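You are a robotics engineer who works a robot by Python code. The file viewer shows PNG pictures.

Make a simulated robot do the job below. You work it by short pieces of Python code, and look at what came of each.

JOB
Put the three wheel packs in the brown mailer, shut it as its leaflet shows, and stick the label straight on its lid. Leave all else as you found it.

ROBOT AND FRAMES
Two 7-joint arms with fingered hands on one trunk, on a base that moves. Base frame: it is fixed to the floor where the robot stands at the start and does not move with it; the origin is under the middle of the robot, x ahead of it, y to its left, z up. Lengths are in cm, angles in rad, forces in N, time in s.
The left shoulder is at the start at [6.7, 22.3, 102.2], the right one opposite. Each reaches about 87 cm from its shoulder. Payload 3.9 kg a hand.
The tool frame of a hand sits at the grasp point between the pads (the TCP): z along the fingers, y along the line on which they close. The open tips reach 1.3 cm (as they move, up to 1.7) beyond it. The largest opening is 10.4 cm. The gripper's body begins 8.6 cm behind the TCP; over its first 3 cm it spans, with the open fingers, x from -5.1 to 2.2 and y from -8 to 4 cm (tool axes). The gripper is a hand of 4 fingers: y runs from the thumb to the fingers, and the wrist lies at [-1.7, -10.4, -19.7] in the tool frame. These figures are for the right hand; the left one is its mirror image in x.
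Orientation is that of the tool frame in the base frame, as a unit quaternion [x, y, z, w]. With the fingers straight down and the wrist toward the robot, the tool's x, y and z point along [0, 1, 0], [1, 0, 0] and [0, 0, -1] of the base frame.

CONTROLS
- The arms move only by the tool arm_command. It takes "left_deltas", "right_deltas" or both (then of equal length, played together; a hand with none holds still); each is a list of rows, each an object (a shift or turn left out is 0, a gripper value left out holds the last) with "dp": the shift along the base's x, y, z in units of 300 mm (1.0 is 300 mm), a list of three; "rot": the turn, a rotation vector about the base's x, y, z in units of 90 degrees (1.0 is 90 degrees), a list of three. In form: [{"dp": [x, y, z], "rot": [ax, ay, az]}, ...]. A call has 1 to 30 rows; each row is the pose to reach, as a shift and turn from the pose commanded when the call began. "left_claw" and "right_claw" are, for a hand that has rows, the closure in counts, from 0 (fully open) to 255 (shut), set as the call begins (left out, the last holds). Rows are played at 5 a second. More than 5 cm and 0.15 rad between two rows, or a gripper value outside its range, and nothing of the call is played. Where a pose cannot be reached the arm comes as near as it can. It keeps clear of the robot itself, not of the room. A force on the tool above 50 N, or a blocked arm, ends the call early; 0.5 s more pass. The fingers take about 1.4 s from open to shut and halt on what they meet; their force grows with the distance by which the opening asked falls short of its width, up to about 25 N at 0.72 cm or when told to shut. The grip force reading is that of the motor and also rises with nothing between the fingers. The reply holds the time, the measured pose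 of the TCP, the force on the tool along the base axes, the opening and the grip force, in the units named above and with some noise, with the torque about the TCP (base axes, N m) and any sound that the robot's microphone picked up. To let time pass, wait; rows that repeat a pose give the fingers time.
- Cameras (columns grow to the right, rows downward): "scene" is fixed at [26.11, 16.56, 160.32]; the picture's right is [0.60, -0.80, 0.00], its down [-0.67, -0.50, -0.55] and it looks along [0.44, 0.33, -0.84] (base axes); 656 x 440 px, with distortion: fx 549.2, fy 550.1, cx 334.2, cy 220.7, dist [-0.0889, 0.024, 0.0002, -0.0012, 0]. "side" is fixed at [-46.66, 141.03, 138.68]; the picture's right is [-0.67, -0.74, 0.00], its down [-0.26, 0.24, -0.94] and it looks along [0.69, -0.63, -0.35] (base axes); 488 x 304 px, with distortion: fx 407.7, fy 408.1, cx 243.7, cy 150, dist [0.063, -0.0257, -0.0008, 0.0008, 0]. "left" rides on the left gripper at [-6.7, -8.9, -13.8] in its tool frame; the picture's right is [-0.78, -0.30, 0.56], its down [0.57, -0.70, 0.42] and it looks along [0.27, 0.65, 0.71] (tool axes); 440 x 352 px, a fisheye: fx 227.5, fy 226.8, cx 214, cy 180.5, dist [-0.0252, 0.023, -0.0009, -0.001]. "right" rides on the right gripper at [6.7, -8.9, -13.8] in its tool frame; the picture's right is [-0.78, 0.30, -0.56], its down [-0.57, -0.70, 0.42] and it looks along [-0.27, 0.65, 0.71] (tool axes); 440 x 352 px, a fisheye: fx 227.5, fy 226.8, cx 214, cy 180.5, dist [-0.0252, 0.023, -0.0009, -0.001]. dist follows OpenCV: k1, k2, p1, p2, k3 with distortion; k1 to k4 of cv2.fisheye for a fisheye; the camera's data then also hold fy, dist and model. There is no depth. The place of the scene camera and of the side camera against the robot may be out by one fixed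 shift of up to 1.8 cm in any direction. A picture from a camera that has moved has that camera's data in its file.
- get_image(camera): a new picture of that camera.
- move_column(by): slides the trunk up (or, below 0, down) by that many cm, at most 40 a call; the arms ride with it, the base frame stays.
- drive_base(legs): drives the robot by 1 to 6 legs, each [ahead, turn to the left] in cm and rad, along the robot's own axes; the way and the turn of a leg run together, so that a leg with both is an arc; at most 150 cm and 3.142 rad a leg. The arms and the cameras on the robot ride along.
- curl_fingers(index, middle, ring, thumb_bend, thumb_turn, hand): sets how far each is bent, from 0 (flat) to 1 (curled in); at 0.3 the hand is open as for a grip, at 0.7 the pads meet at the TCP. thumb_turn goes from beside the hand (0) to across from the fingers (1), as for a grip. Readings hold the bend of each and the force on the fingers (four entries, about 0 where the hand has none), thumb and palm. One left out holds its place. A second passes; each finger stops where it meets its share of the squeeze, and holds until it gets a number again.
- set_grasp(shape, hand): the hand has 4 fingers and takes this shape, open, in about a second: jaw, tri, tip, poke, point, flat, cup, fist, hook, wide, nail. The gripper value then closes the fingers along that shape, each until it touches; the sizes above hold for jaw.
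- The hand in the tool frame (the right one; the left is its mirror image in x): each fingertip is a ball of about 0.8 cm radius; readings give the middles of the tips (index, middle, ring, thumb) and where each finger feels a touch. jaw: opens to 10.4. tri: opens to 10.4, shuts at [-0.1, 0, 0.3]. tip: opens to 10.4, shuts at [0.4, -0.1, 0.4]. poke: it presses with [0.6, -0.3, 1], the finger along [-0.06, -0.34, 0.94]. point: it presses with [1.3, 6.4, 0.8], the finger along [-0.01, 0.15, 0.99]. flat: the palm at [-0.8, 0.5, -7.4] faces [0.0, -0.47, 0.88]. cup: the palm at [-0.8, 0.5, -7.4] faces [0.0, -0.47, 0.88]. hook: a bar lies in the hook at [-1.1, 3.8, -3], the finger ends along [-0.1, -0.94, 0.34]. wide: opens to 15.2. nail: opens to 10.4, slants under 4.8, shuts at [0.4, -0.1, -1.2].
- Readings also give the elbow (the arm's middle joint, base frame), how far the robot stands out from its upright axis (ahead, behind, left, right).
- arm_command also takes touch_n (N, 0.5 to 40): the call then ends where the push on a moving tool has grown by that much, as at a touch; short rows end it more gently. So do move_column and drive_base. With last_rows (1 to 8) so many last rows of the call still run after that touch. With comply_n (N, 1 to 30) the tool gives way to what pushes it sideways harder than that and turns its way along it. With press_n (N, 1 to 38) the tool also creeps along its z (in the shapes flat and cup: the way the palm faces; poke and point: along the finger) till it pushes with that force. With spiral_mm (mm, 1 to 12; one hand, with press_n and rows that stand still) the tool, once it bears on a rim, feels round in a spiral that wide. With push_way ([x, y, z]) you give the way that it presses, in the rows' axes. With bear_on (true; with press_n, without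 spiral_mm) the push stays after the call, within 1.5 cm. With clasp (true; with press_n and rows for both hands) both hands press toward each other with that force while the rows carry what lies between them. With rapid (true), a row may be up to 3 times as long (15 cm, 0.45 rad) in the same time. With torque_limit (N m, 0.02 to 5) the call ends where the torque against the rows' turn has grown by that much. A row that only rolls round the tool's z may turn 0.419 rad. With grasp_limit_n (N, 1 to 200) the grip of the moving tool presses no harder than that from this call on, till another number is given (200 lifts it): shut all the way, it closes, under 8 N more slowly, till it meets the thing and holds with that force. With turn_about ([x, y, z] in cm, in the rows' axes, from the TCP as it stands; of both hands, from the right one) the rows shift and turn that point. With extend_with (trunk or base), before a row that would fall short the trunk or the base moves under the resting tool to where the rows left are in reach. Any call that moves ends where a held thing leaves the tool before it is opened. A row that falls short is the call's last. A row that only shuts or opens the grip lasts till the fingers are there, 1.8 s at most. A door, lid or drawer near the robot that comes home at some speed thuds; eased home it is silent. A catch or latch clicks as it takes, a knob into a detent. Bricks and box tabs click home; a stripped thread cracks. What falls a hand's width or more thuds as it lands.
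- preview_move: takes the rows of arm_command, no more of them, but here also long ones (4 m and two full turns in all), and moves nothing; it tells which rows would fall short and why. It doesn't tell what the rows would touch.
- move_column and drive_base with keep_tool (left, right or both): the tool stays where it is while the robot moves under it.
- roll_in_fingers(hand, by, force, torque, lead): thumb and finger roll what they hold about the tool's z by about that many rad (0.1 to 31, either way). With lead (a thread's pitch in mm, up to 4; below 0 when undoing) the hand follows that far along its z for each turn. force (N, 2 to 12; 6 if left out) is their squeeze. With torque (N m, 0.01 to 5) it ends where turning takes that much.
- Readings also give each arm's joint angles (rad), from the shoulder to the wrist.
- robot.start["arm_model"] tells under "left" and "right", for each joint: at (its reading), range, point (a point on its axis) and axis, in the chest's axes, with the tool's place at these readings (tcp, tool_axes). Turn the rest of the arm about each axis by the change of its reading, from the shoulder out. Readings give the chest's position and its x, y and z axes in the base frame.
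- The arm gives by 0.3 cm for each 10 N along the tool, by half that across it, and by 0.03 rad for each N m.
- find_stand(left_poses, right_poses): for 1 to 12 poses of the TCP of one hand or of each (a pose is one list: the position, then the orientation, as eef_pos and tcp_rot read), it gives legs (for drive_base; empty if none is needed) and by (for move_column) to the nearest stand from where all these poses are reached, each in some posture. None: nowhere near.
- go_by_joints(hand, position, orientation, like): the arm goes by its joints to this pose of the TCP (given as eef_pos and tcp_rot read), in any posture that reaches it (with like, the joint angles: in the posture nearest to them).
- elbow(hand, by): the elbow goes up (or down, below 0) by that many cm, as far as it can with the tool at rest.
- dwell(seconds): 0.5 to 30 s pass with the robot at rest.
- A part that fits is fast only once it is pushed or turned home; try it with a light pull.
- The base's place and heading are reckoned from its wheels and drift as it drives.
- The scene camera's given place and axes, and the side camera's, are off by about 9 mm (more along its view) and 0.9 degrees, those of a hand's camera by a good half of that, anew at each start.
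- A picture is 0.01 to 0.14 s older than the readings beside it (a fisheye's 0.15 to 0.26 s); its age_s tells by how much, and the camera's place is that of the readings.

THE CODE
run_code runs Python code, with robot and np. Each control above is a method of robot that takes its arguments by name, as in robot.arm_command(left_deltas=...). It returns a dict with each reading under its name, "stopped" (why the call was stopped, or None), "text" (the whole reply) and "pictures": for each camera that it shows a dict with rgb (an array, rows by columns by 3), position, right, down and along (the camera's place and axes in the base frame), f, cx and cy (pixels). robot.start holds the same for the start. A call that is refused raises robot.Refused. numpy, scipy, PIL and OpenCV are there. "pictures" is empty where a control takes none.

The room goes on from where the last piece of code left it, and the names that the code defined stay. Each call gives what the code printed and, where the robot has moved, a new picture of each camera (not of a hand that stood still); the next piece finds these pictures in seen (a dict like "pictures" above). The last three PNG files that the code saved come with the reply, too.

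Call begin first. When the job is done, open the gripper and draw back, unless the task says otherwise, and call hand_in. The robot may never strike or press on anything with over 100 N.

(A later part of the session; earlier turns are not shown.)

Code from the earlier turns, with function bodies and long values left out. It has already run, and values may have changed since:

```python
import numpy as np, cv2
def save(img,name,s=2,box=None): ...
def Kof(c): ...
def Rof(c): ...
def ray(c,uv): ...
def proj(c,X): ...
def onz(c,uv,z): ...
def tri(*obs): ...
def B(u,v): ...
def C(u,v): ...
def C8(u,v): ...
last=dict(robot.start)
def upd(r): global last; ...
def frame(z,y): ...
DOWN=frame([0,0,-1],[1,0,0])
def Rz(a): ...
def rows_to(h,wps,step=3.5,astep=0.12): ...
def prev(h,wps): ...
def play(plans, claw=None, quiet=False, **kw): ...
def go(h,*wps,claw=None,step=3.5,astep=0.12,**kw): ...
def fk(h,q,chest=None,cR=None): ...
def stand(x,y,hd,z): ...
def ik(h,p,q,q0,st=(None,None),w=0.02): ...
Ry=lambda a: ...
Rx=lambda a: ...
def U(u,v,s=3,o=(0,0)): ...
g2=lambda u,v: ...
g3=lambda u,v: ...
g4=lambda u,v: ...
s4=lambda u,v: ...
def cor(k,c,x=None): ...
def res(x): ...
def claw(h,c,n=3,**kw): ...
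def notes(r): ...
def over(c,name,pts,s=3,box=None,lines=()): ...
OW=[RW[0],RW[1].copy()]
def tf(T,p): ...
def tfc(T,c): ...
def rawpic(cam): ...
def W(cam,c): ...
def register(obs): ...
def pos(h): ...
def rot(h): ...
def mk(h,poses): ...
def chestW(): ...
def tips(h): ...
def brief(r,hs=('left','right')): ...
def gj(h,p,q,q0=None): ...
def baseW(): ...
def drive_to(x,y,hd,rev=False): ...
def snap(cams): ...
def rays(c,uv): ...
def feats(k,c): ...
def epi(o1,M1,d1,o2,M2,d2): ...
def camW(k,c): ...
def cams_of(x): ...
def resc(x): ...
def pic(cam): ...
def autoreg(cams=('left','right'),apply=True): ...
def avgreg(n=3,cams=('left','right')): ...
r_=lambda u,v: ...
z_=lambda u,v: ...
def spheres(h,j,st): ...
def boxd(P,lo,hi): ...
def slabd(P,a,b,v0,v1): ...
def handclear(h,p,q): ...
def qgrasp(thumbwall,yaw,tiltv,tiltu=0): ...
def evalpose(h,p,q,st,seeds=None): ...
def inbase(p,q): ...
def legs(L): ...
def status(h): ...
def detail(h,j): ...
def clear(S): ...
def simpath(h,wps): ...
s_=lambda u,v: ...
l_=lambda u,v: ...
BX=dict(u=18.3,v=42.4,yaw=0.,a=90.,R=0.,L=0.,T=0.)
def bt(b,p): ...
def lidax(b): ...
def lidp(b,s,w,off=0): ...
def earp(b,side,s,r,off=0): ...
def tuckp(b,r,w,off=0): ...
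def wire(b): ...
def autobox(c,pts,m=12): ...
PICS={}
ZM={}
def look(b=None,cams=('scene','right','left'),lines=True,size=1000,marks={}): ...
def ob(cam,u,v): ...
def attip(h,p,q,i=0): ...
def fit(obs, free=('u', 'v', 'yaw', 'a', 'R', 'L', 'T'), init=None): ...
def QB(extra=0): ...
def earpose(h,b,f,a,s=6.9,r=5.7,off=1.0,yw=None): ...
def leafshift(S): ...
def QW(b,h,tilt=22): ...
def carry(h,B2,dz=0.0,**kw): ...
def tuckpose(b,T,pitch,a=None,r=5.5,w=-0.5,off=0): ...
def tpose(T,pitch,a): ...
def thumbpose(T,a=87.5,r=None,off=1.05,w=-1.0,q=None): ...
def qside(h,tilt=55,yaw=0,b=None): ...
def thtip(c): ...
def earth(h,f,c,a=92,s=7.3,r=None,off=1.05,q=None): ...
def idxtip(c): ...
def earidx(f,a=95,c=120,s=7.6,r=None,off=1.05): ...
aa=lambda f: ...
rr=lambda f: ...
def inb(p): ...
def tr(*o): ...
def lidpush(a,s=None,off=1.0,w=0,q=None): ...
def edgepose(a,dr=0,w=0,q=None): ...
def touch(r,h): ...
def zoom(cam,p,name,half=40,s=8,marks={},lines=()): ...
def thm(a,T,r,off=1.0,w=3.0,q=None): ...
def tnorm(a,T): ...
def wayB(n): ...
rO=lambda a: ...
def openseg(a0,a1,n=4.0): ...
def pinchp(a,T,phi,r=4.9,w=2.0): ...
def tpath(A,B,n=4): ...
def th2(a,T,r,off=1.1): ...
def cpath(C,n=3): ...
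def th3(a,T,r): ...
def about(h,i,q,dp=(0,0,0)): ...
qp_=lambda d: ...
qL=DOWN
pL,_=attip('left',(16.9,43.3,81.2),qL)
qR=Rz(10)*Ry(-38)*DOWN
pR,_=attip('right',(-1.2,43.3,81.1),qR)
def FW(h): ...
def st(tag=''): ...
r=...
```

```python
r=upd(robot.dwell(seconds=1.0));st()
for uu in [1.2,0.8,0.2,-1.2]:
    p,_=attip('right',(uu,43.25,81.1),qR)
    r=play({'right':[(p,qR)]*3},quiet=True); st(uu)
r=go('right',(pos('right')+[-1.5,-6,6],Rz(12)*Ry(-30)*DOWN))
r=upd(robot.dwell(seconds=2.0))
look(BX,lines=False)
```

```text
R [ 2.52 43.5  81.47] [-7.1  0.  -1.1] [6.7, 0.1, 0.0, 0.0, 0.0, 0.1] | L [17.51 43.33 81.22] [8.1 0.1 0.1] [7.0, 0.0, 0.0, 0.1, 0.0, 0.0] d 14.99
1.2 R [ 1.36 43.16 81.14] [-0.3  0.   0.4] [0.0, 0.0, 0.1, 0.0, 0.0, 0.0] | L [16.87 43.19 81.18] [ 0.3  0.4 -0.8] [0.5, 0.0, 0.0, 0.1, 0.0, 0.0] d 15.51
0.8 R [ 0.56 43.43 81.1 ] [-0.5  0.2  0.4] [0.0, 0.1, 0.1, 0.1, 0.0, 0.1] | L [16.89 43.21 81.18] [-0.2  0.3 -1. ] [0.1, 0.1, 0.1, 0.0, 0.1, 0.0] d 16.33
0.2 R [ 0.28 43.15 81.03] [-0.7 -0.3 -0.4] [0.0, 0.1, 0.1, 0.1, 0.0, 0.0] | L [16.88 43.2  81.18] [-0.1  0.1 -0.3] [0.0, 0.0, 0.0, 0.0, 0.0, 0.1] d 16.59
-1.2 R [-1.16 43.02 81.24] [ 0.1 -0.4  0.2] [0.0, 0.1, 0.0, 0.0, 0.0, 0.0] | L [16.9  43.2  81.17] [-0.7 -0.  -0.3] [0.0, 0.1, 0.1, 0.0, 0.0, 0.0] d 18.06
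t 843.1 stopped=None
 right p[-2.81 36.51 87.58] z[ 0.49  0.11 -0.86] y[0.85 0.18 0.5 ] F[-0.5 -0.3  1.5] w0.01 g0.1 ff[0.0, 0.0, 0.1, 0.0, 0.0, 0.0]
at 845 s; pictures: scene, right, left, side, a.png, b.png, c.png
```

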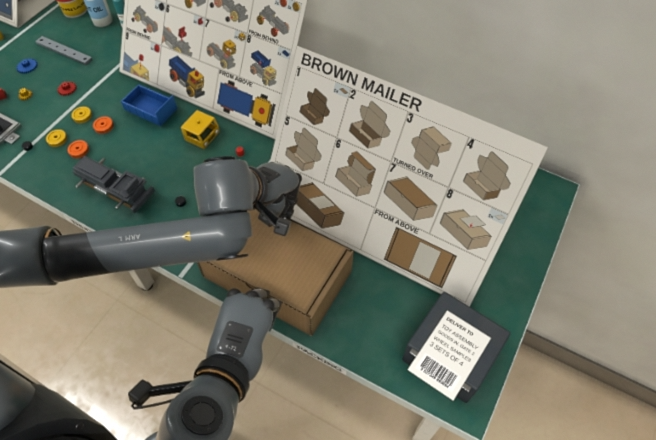

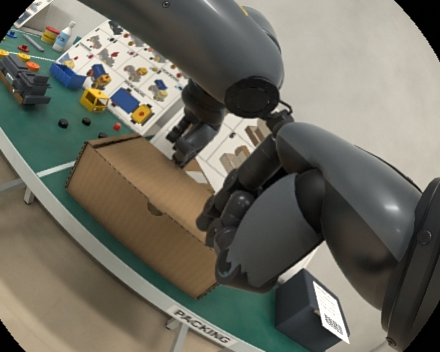

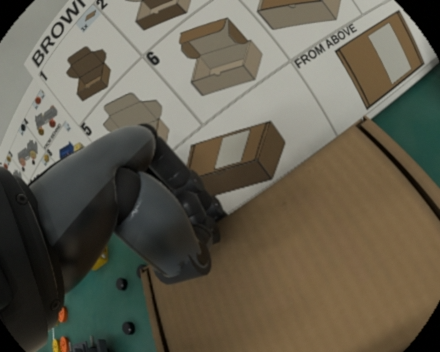

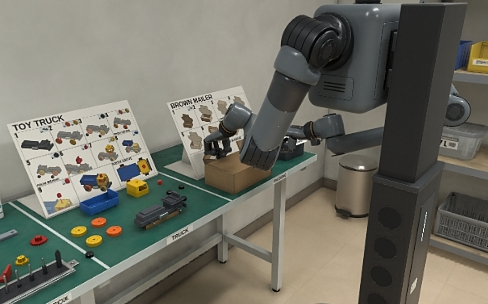

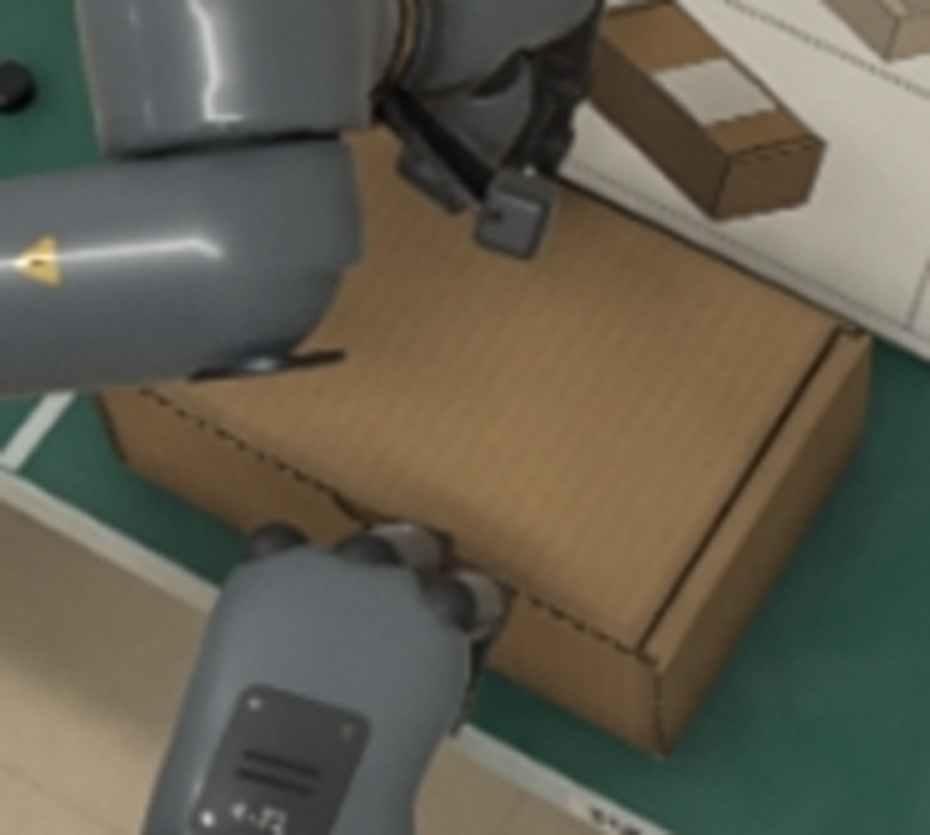

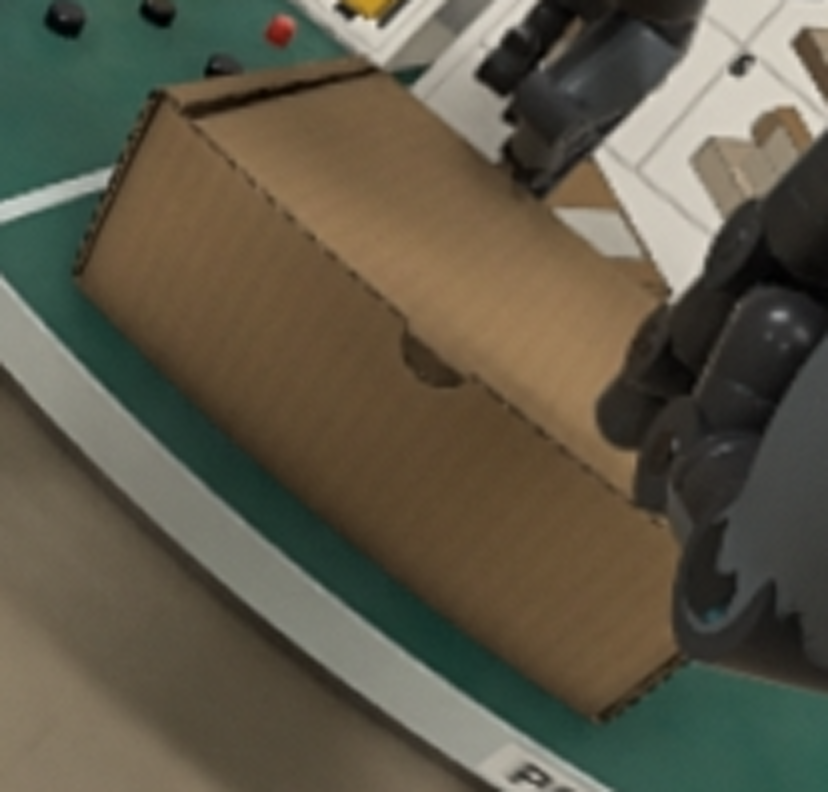

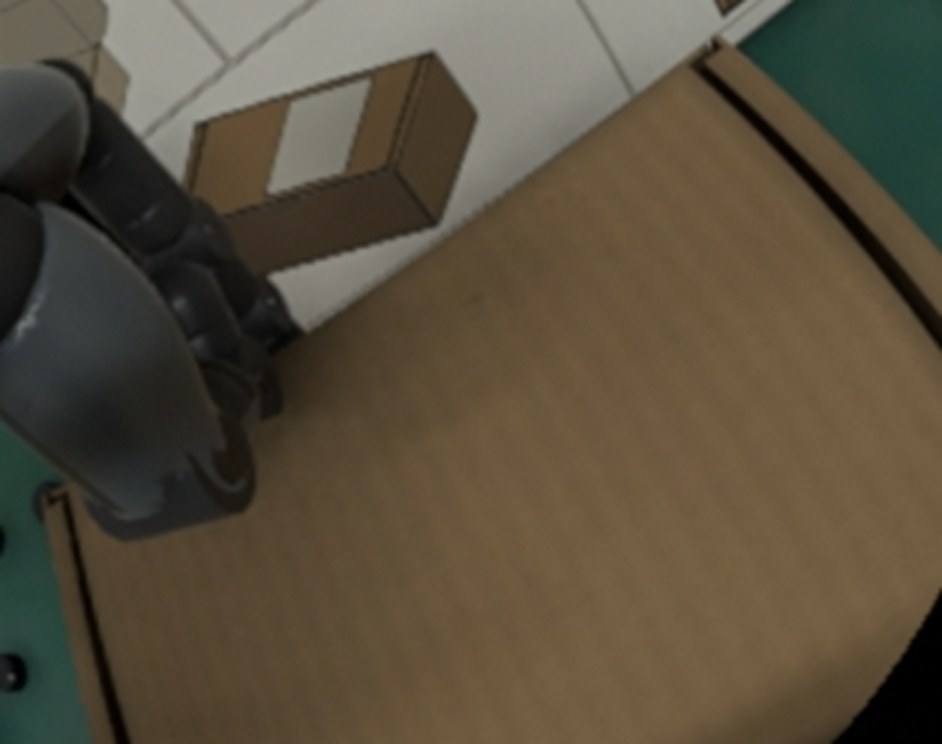

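```python
p0=pos('left')
r=go('left',(p0+[0.4,0,0.3],qL),(p0+[0.4,0,3],qL),step=1.0)
r=go('left',(p0+[-1,1,7],qL),((10,56,92),Rz(-20)*Ry(-5)*DOWN))
r=robot.set_grasp(shape='jaw',hand='right');upd(r)
r=go('right',((-4,26,93),Rz(5)*Ry(-35)*DOWN))
r=upd(robot.dwell(seconds=1.0))
look(BX,lines=False)
```

```text
t 846.3 stopped=None
 left p[17.47 43.87 84.57] z[ 0.01 -0.   -1.  ] y[1.   0.01 0.01] F[0.2 0.6 0. ] w0.00 g0.0 ff[0.0, 0.0, 0.0, 0.0, 0.0, 0.0]
t 848.6 stopped=None
 left p[10.06 56.14 92.02] z[ 0.08 -0.03 -1.  ] y[ 0.93 -0.35  0.08] F[-0.7  0.3  0.5] w0.00 g0.1 ff[0.1, 0.1, 0.1, 0.1, 0.0, 0.0]
t 850.9 stopped=None
 right p[-4.12 25.92 92.92] z[ 0.57  0.05 -0.82] y[0.82 0.07 0.57] F[ 0.6 -0.2  0.4] w10.26 g0.0 ff[0.0, 0.1, 0.0, 0.0, 0.0, 0.0]
at 852 s; pictures: scene, right, left, side, a.png, b.png, c.png
```

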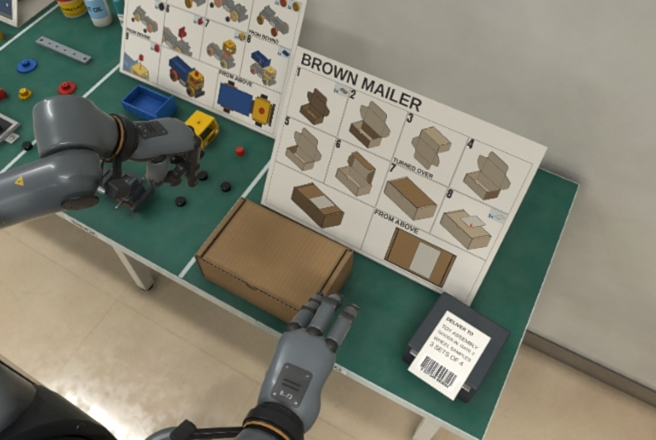

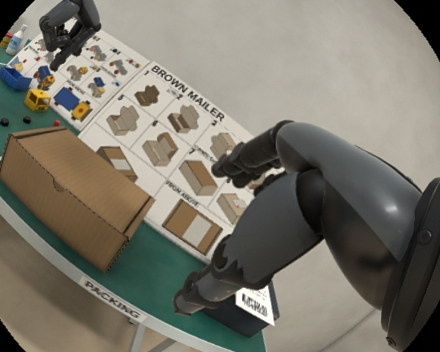

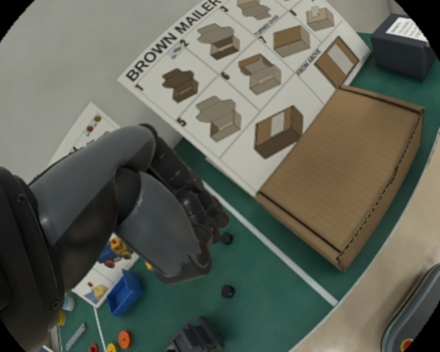

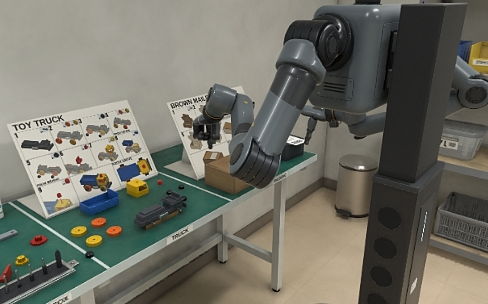

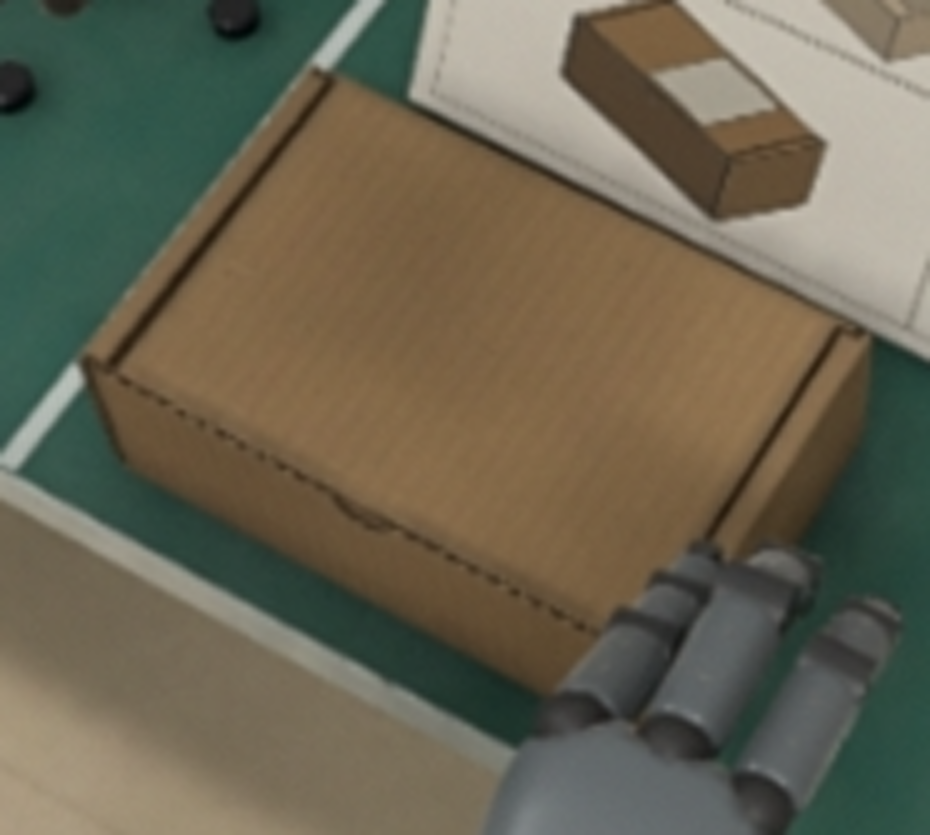

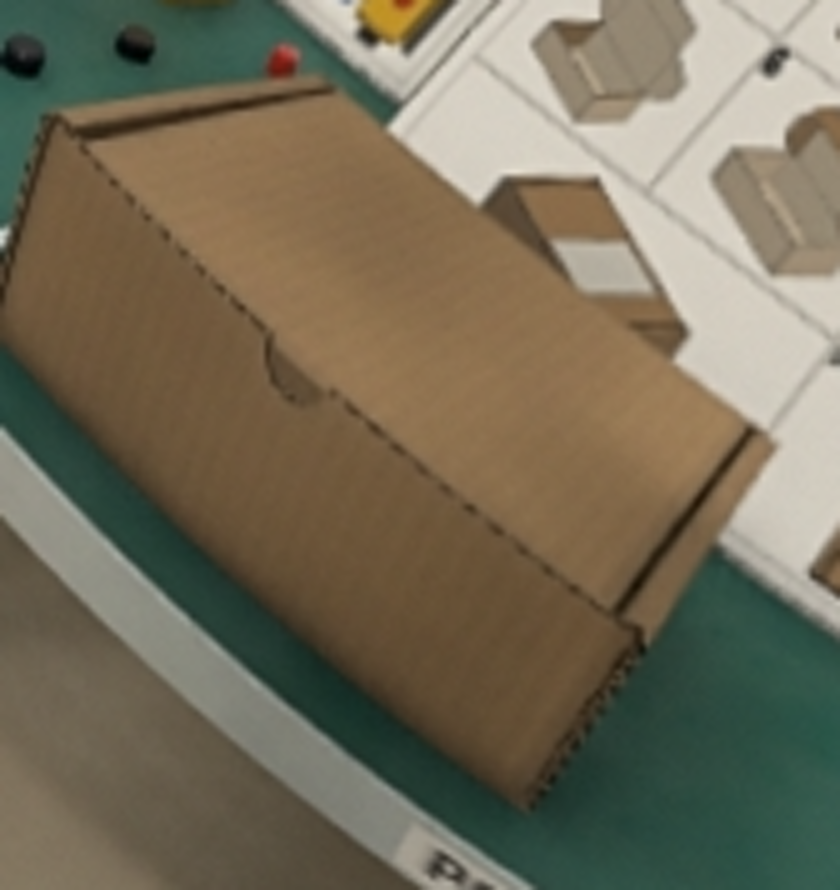

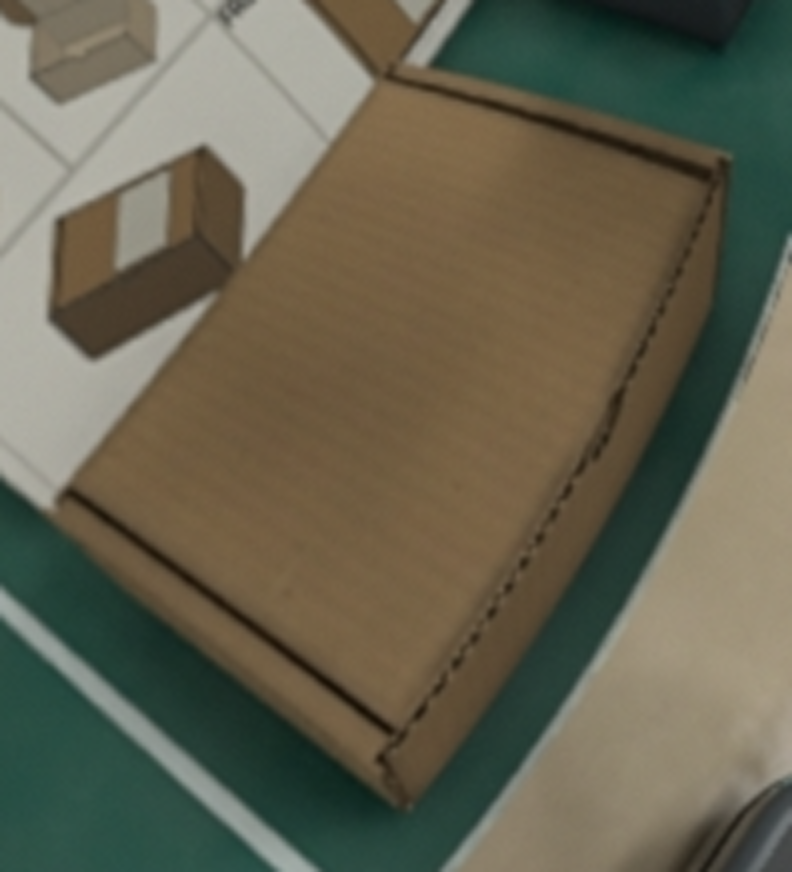

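```python
r=go('right',((-2,4,92),Rz(0)*Ry(-30)*DOWN))
status('right')
zoom('right',(7,9.5,81),'b.png',half=80,s=6);R1=PICS['right'];Z1=ZM['right']
zoom('scene',(7,9.5,81),'a.png',half=70,s=7)
print(ZM)
```

```text
t 853.8 stopped=None
 right p[-1.93  3.87 92.03] z[ 0.5  -0.   -0.87] y[ 0.87 -0.    0.5 ] F[-0.6 -0.  -0.1] w10.26 g0.1 ff[0.1, 0.1, 0.0, 0.0, 0.0, 0.0]
right j [-1.02  1.19  0.13  2.04 -1.75 -0.28  2.83] elbow [-48.  -4. 124.] {'wall': 55.0, 'leaf': 25.2, 'strut': 30.7, 'leaf2': 64.8, 'table': 17.1, 'lid': 25.9, 'printer': 11.7} chest z 127.93
{'scene': (7, (376, 288)), 'right': (6, (40, 136)), 'left': (4, (242, 69)), 'side': (8, (141, 133))}
at 854 s; pictures: scene, right, side, b.png, a.png
```

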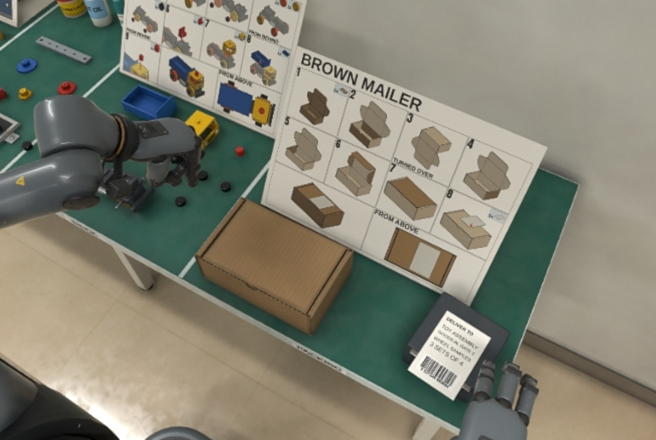

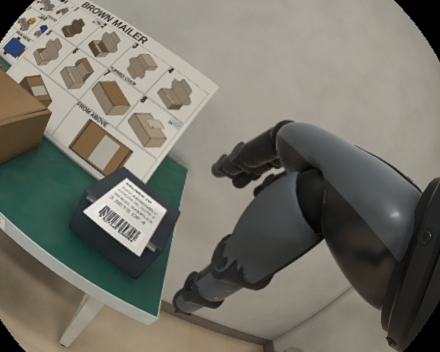

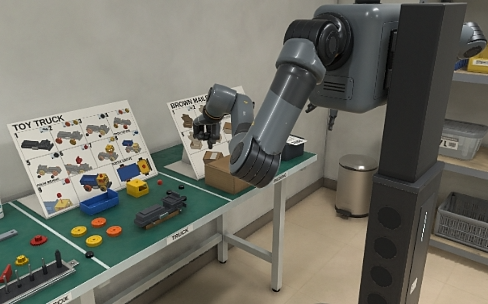

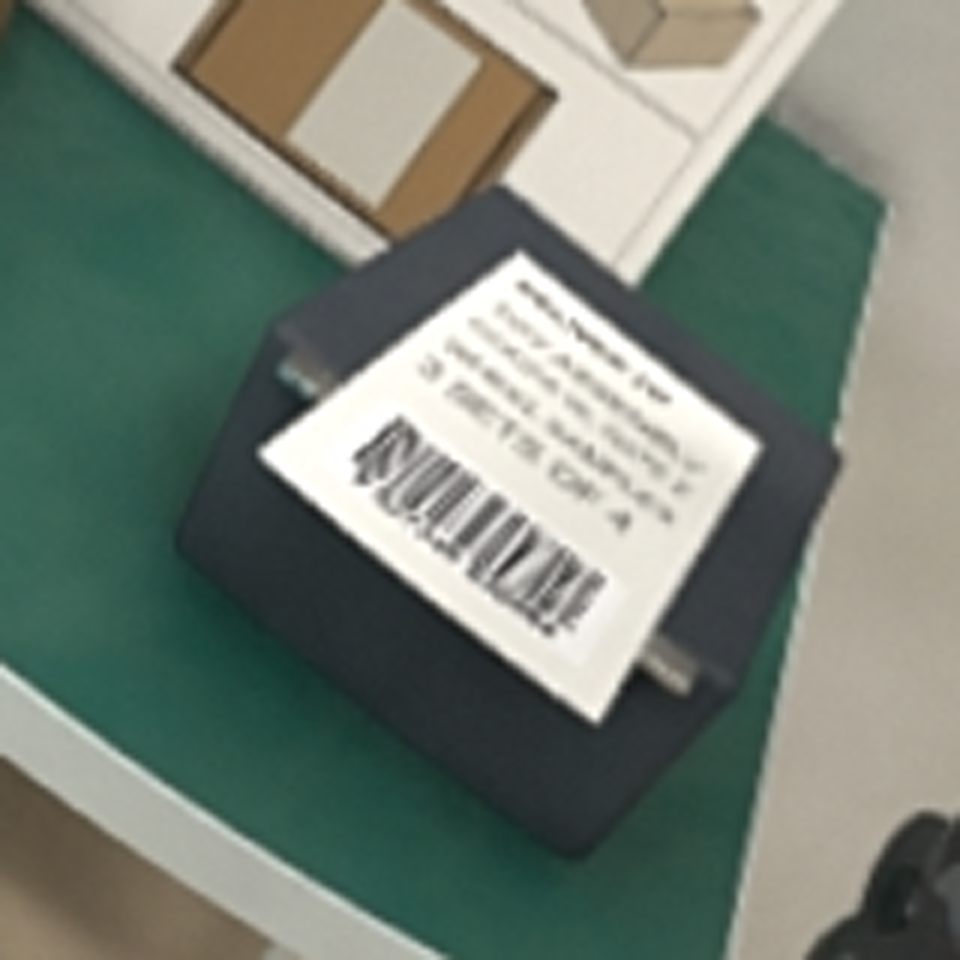

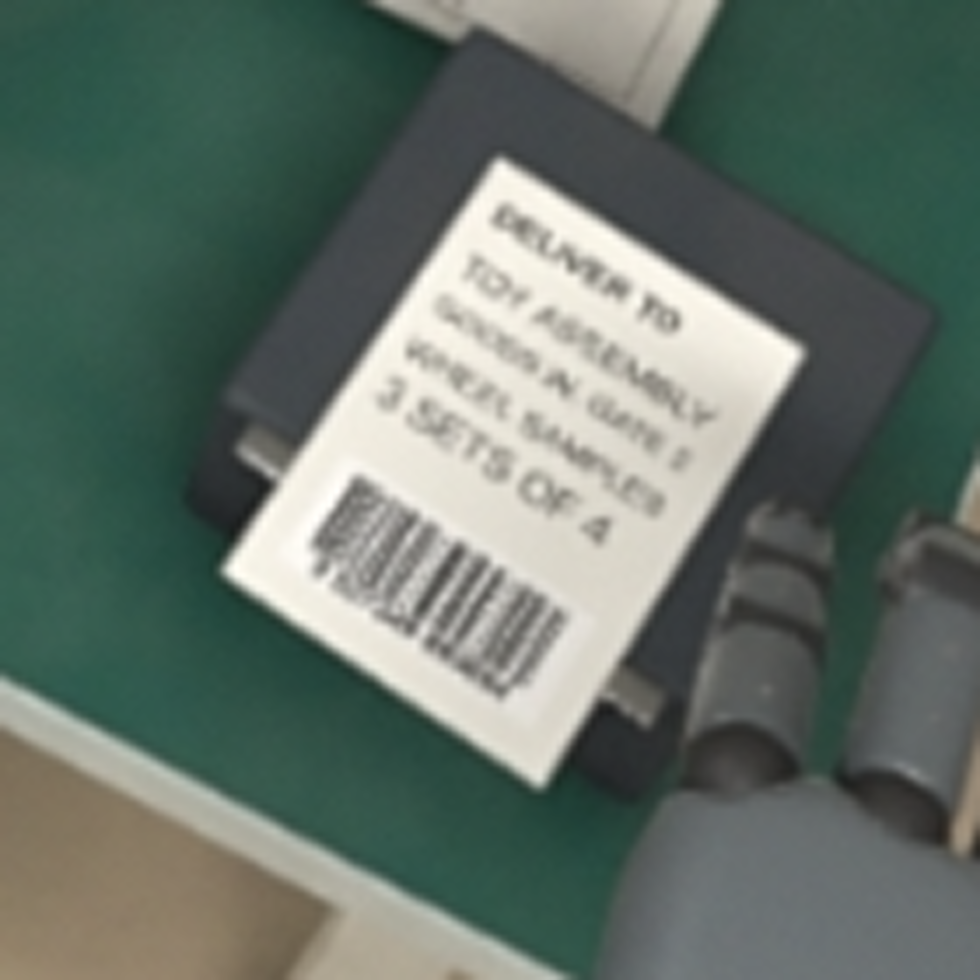

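```python
LAB={}
for n,a,b in [('FL',(221,573),(258,454)),('FR',(542,791),(599,724)),('BL',(499,156),(521,252)),('BR',(807,350),(764,441)),('pFL',(222,400),(274,328)),('pFR',(690,700),(738,686)),('pBL',(474,25),(498,182)),('pBR',(940,312),(843,459)),('barL',(235,452),(282,372)),('barR',(650,727),(686,695))]:
    p,e=tr(('scene',)+a,('right',)+b);LAB[n]=p;print(n,p,e)
S1=PICS['scene'];ZS1=ZM['scene']
prev('right',[((-5,6,86),Ry(-45)*DOWN),((-5,9,83),Rz(-7)*Ry(-60)*DOWN)])
prev('right',[((-5,6,86),Ry(-45)*DOWN),((-5,9,83),Rz(-7)*Ry(-75)*DOWN)])
prev('right',[((-5,6,86),Ry(-45)*DOWN),((-5,9,83),Rz(-7)*Ry(-90)*DOWN)])
```

```text
FL [ 2.25 13.7  82.31] [0.31, 0.31]
FR [ 0.9   6.13 82.85] [0.29, 0.29]
BL [13.55 12.19 82.51] [0.31, 0.31]
BR [12.32  4.65 82.79] [0.28, 0.28]
pFL [ 5.79 15.24 82.08] [0.33, 0.33]
pFR [ 3.95  3.96 82.81] [0.5, 0.5]
pBL [16.41 13.91 82.2 ] [0.31, 0.31]
pBR [14.74  2.26 82.27] [0.33, 0.33]
barL [ 4.89 14.51 82.02] [0.34, 0.34]
barR [ 3.26  4.62 82.43] [0.31, 0.31]
every row is in reach
right fingertips at the last pose, as now bent (base frame): [[47.7, 15.6, 87.6], [47.9, 13.3, 88.1], [47.6, 10.9, 88.3], [41.7, 14.3, 77.8]]
every row is in reach
right fingertips at the last pose, as now bent (base frame): [[46.4, 15.5, 88.3], [46.5, 13.2, 88.8], [46.2, 10.8, 88.9], [43.1, 14.3, 77.2]]
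every row is in reach
right fingertips at the last pose, as now bent (base frame): [[45.0, 15.5, 88.6], [45.0, 13.2, 89.1], [44.6, 10.8, 89.1], [44.7, 14.3, 77.1]]
at 854 s; pictures: scene, side
```

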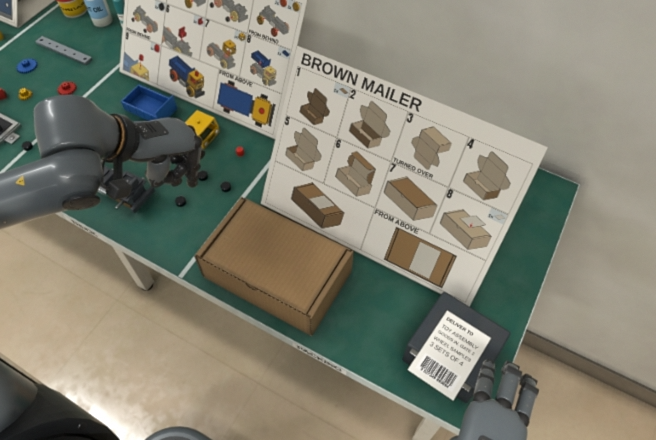

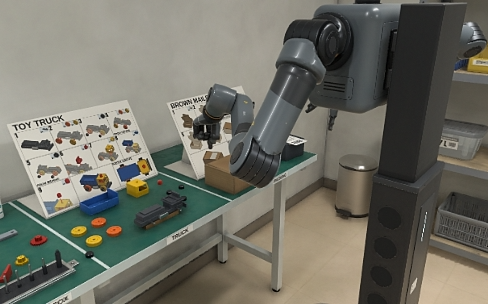

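```python
import cv2
def norm_pts(c,pts,zm):
    out=[]
    for u,v in pts:
        o,d=ray(c,U(u,v,*zm)); out.append((o,d))
    return out
# rectify the leaflet from the scene + right camera on the leaflet plane
def rect(c,name,v0,v1,s0,s1,k=40):
    A=np.array([19.6,0,75.5]);d=np.array([15.3,0,26.1]);d/=np.linalg.norm(d)
    vs=np.arange(v1,v0,-1/k);ss=np.arange(s1,s0,-1/k)
    P=A+ss[:,None,None]*d+vs[None,:,None]*np.array([0,1,0])
    uv=proj(c,P.reshape(-1,3)).reshape(len(ss),len(vs),2).astype(np.float32)
    im=cv2.remap(c['rgb'],uv[...,0],uv[...,1],cv2.INTER_CUBIC);save(im,name,1)
rect(S1,'c.png',8,34,0,19,36)
r=go('right',((-5,5,87),Ry(-45)*DOWN),((-5,6,83.6),Rz(-7)*Ry(-60)*DOWN),claw=130)
status('right')
zoom('right',(5,9.5,81),'b.png',half=70,s=7);R2=PICS['right'];Z2=ZM['right'];print(R2['position'])
```

```text
t 855.5 stopped=None
 right p[-4.97  6.14 83.66] z[ 0.86 -0.11 -0.5 ] y[ 0.49 -0.06  0.87] F[-0.1 -0.5 -1. ] w4.98 g0.1 ff[0.0, 0.0, 0.0, 0.0, 0.0, 0.1]
right j [-0.66  0.87 -0.4   1.54 -2.19 -1.08  2.98] elbow [-46.   1. 112.] {'wall': 61.2, 'leaf': 26.3, 'strut': 36.7, 'leaf2': 64.7, 'table': 10.1, 'lid': 28.7, 'printer': 9.0} chest z 128.09
[-20.05  14.34  82.93]
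at 855 s; pictures: scene, right, side, c.png, b.png
```

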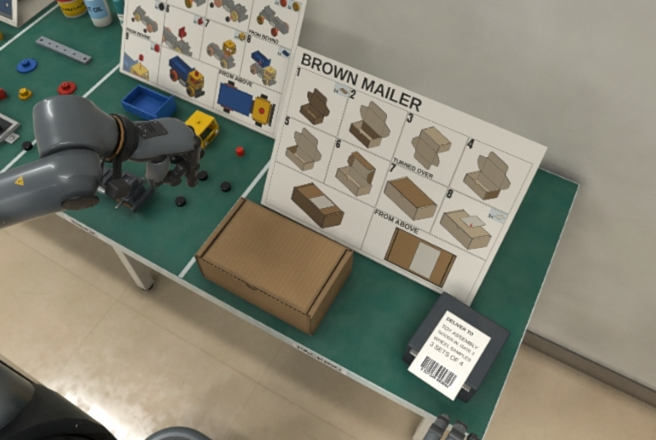

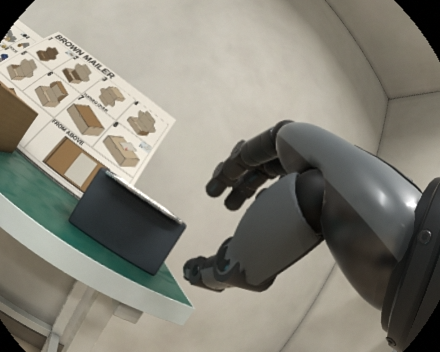

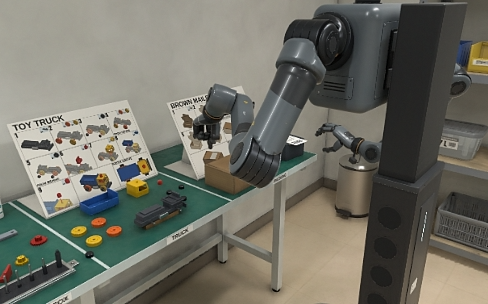

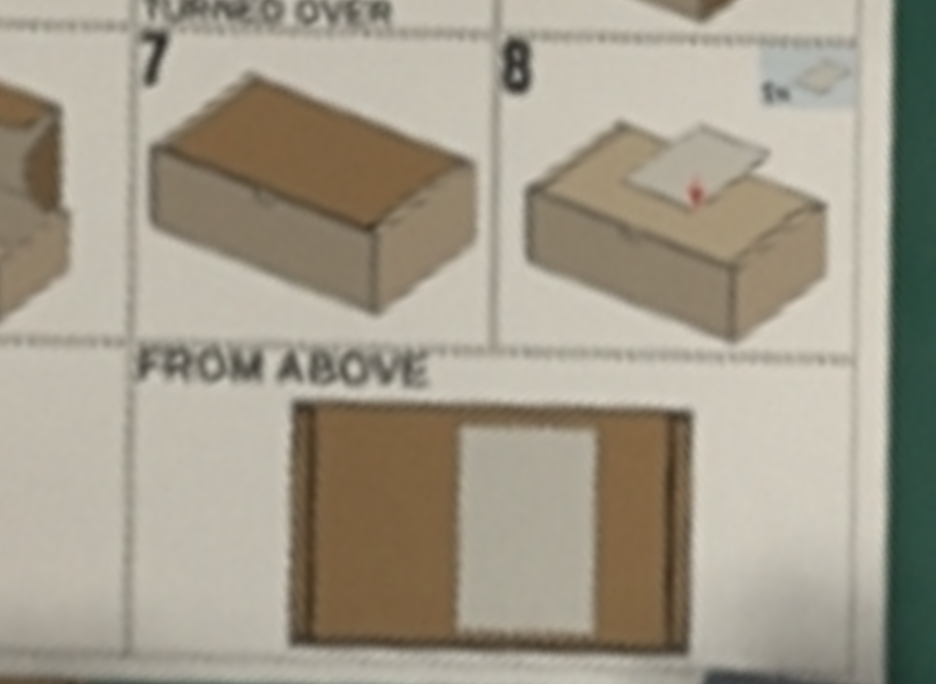

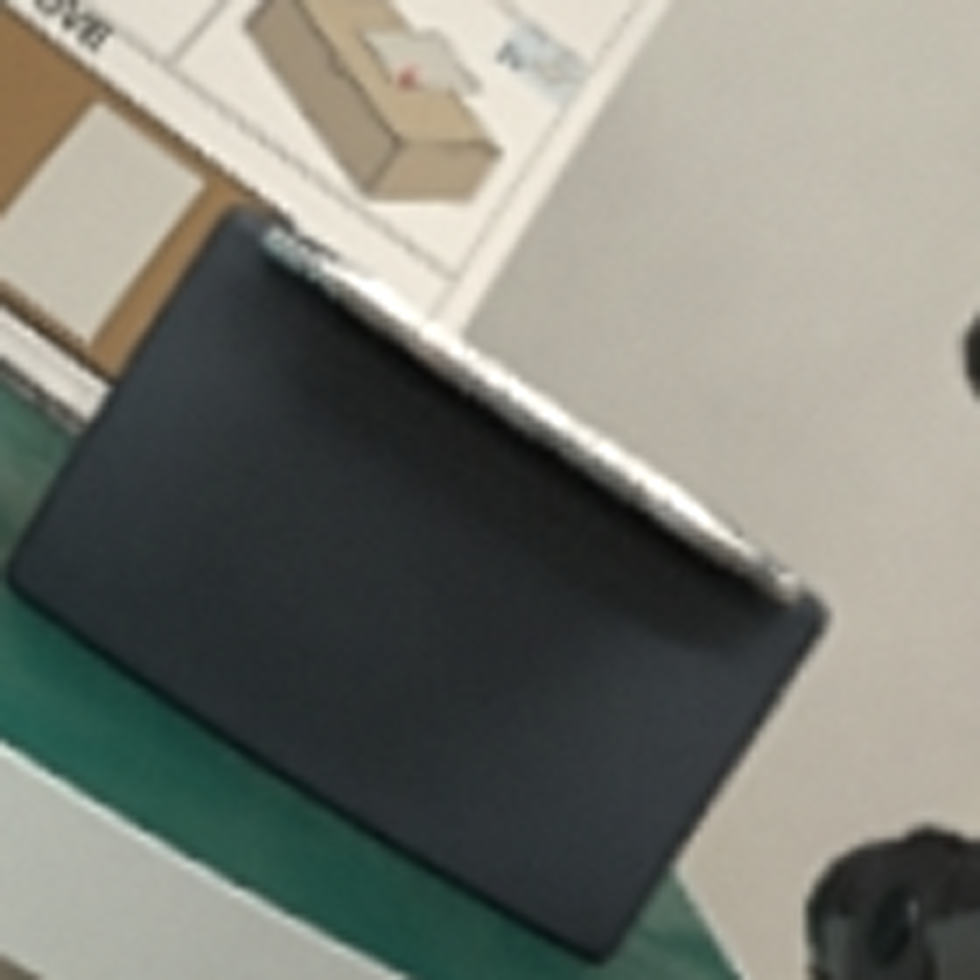

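```python
for uv in [(325,278),(540,430),(755,565),(430,322),(660,478)]:
    o,d=ray(R2,U(*uv,*Z2))
    print(uv,[ (o+d*(uu-o[0])/d[0]).round(2) for uu in (1.5,13)])
# corners on plane z=82.3
for n,a,b in [('FL',(221,573),(258,454)),('FR',(542,791),(599,724)),('BL',(499,156),(521,252)),('BR',(807,350),(764,441))]:
    print(n,onz(S1,U(*a,*ZS1),82.3),onz(R1,U(*b,*Z1),82.3))
print(np.array(last['right_fingertips']))
r=claw('right',255,n=8);print(np.array(last['right_fingertips']))
r=claw('right',160,n=6);print(np.array(last['right_fingertips']),r['right_gripper_width'])
```

```text
(325, 278) [array([ 1.5 , 13.82, 82.34]), array([13.  , 13.54, 82.03])]
(540, 430) [array([ 1.5 , 10.21, 82.34]), array([13.  ,  8.01, 82.02])]
(755, 565) [array([ 1.5 ,  6.53, 82.43]), array([13.  ,  2.36, 82.17])]
(430, 322) [array([ 1.5 , 12.3 , 82.69]), array([13.  , 11.21, 82.56])]
(660, 478) [array([ 1.5 ,  8.42, 82.72]), array([13.  ,  5.25, 82.61])]
FL [ 2.18 14.   82.3 ] [ 2.36 13.41 82.3 ]
FR [ 1.16  6.37 82.3 ] [ 1.38  5.71 82.3 ]
BL [13.63 12.5  82.3 ] [13.97 11.9  82.3 ]
BR [12.62  4.87 82.3 ] [13.1   4.21 82.3 ]
[[ 0.97  3.12  0.4 ]
 [-1.08  3.13  0.29]
 [-3.32  3.36  0.06]
 [ 0.04 -3.44  0.32]]
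[[ 0.72  0.43  0.4 ]
 [-1.14  0.49  0.25]
 [-2.96  0.4  -0.02]
 [-0.05 -0.28  0.24]]
[[ 0.93  2.77  0.38]
 [-1.19  2.61  0.38]
 [-3.28  2.74 -0.01]
 [-0.04 -2.85  0.28]] 3.67
at 861 s; pictures: scene, right, side
```

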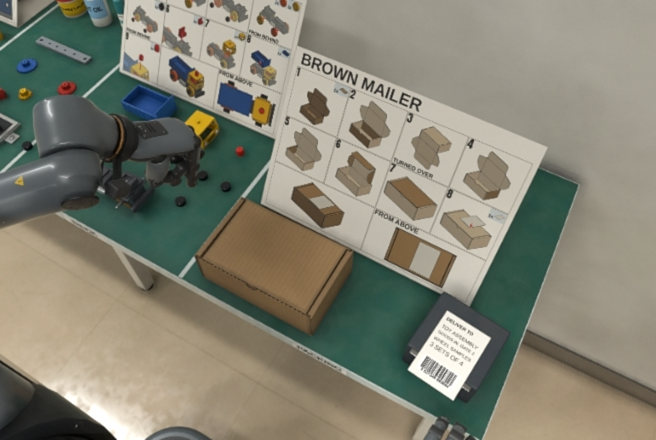

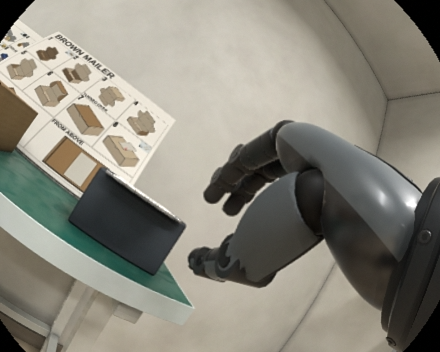

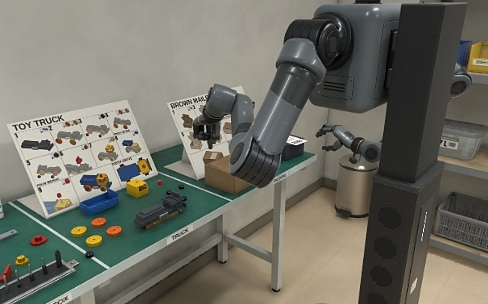

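```python
r=robot.set_grasp(shape='tri',hand='right');upd(r);print(np.array(last['right_fingertips']))
r=claw('right',255,n=9,grasp_limit_n=12);print(np.array(last['right_fingertips']),r['right_gripper_width'],r['right_finger forces'])
r=claw('right',215,n=5);print(np.array(last['right_fingertips']),r['right_gripper_width'])
r=claw('right',180,n=5);print(np.array(last['right_fingertips']),r['right_gripper_width'])
qP=Rz(-7.5)*Ry(-90)*DOWN
ax=Rz(-7.5).apply([1,0,0]);E0=np.array([1.7,10.0,82.45])
r=go('right',(E0-4.0*ax,qP))
r=go('right',(E0-4.0*ax,qP))
status('right')
zoom('right',(2,10,82.4),'b.png',half=70,s=7);zoom('scene',(2,9.5,82),'a.png',half=70,s=7)
```

```text
[[ 1.24  5.79  0.31]
 [-1.07  5.94  0.41]
 [-2.89 -0.78 -4.88]
 [-0.04 -5.85  0.04]]
[[ 0.62  0.47  0.43]
 [-1.13  0.2   0.29]
 [-3.06 -0.52 -6.37]
 [ 0.01 -0.55  0.18]] 0.0 [0.0, 0.0, 0.0, 0.1, 0.1, 0.1]
[[ 0.81  1.58  0.4 ]
 [-1.09  1.62  0.45]
 [-2.94 -0.72 -5.36]
 [ 0.08 -1.71  0.28]] 1.52
[[ 0.89  2.32  0.48]
 [-1.11  2.28  0.4 ]
 [-2.94 -0.72 -5.36]
 [ 0.02 -2.31  0.35]] 2.87
t 872.9 stopped=None
 right p[-2.26 10.41 82.35] z[ 0.99 -0.13  0.  ] y[-0.  0.  1.] F[-0.4  0.2 -0.3] w2.88 g0.1 ff[0.1, 0.0, 0.1, 0.1, 0.1, 0.1]
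t 873.3 stopped=None
 right p[-2.27 10.68 82.58] z[ 0.99 -0.14 -0.  ] y[ 0. -0.  1.] F[-0.3 -0.3  0. ] w2.88 g0.2 ff[0.1, 0.0, 0.1, 0.0, 0.0, 0.0]
right j [-0.13  0.65 -0.89  0.91 -2.06 -1.83  3.  ] elbow [-34.   5. 103.] {'wall': 60.5, 'leaf': 21.7, 'strut': 36.3, 'leaf2': 60.0, 'table': 4.4, 'lid': 25.9, 'printer': 5.5} chest z 127.92
at 873 s; pictures: scene, right, side, b.png, a.png
```

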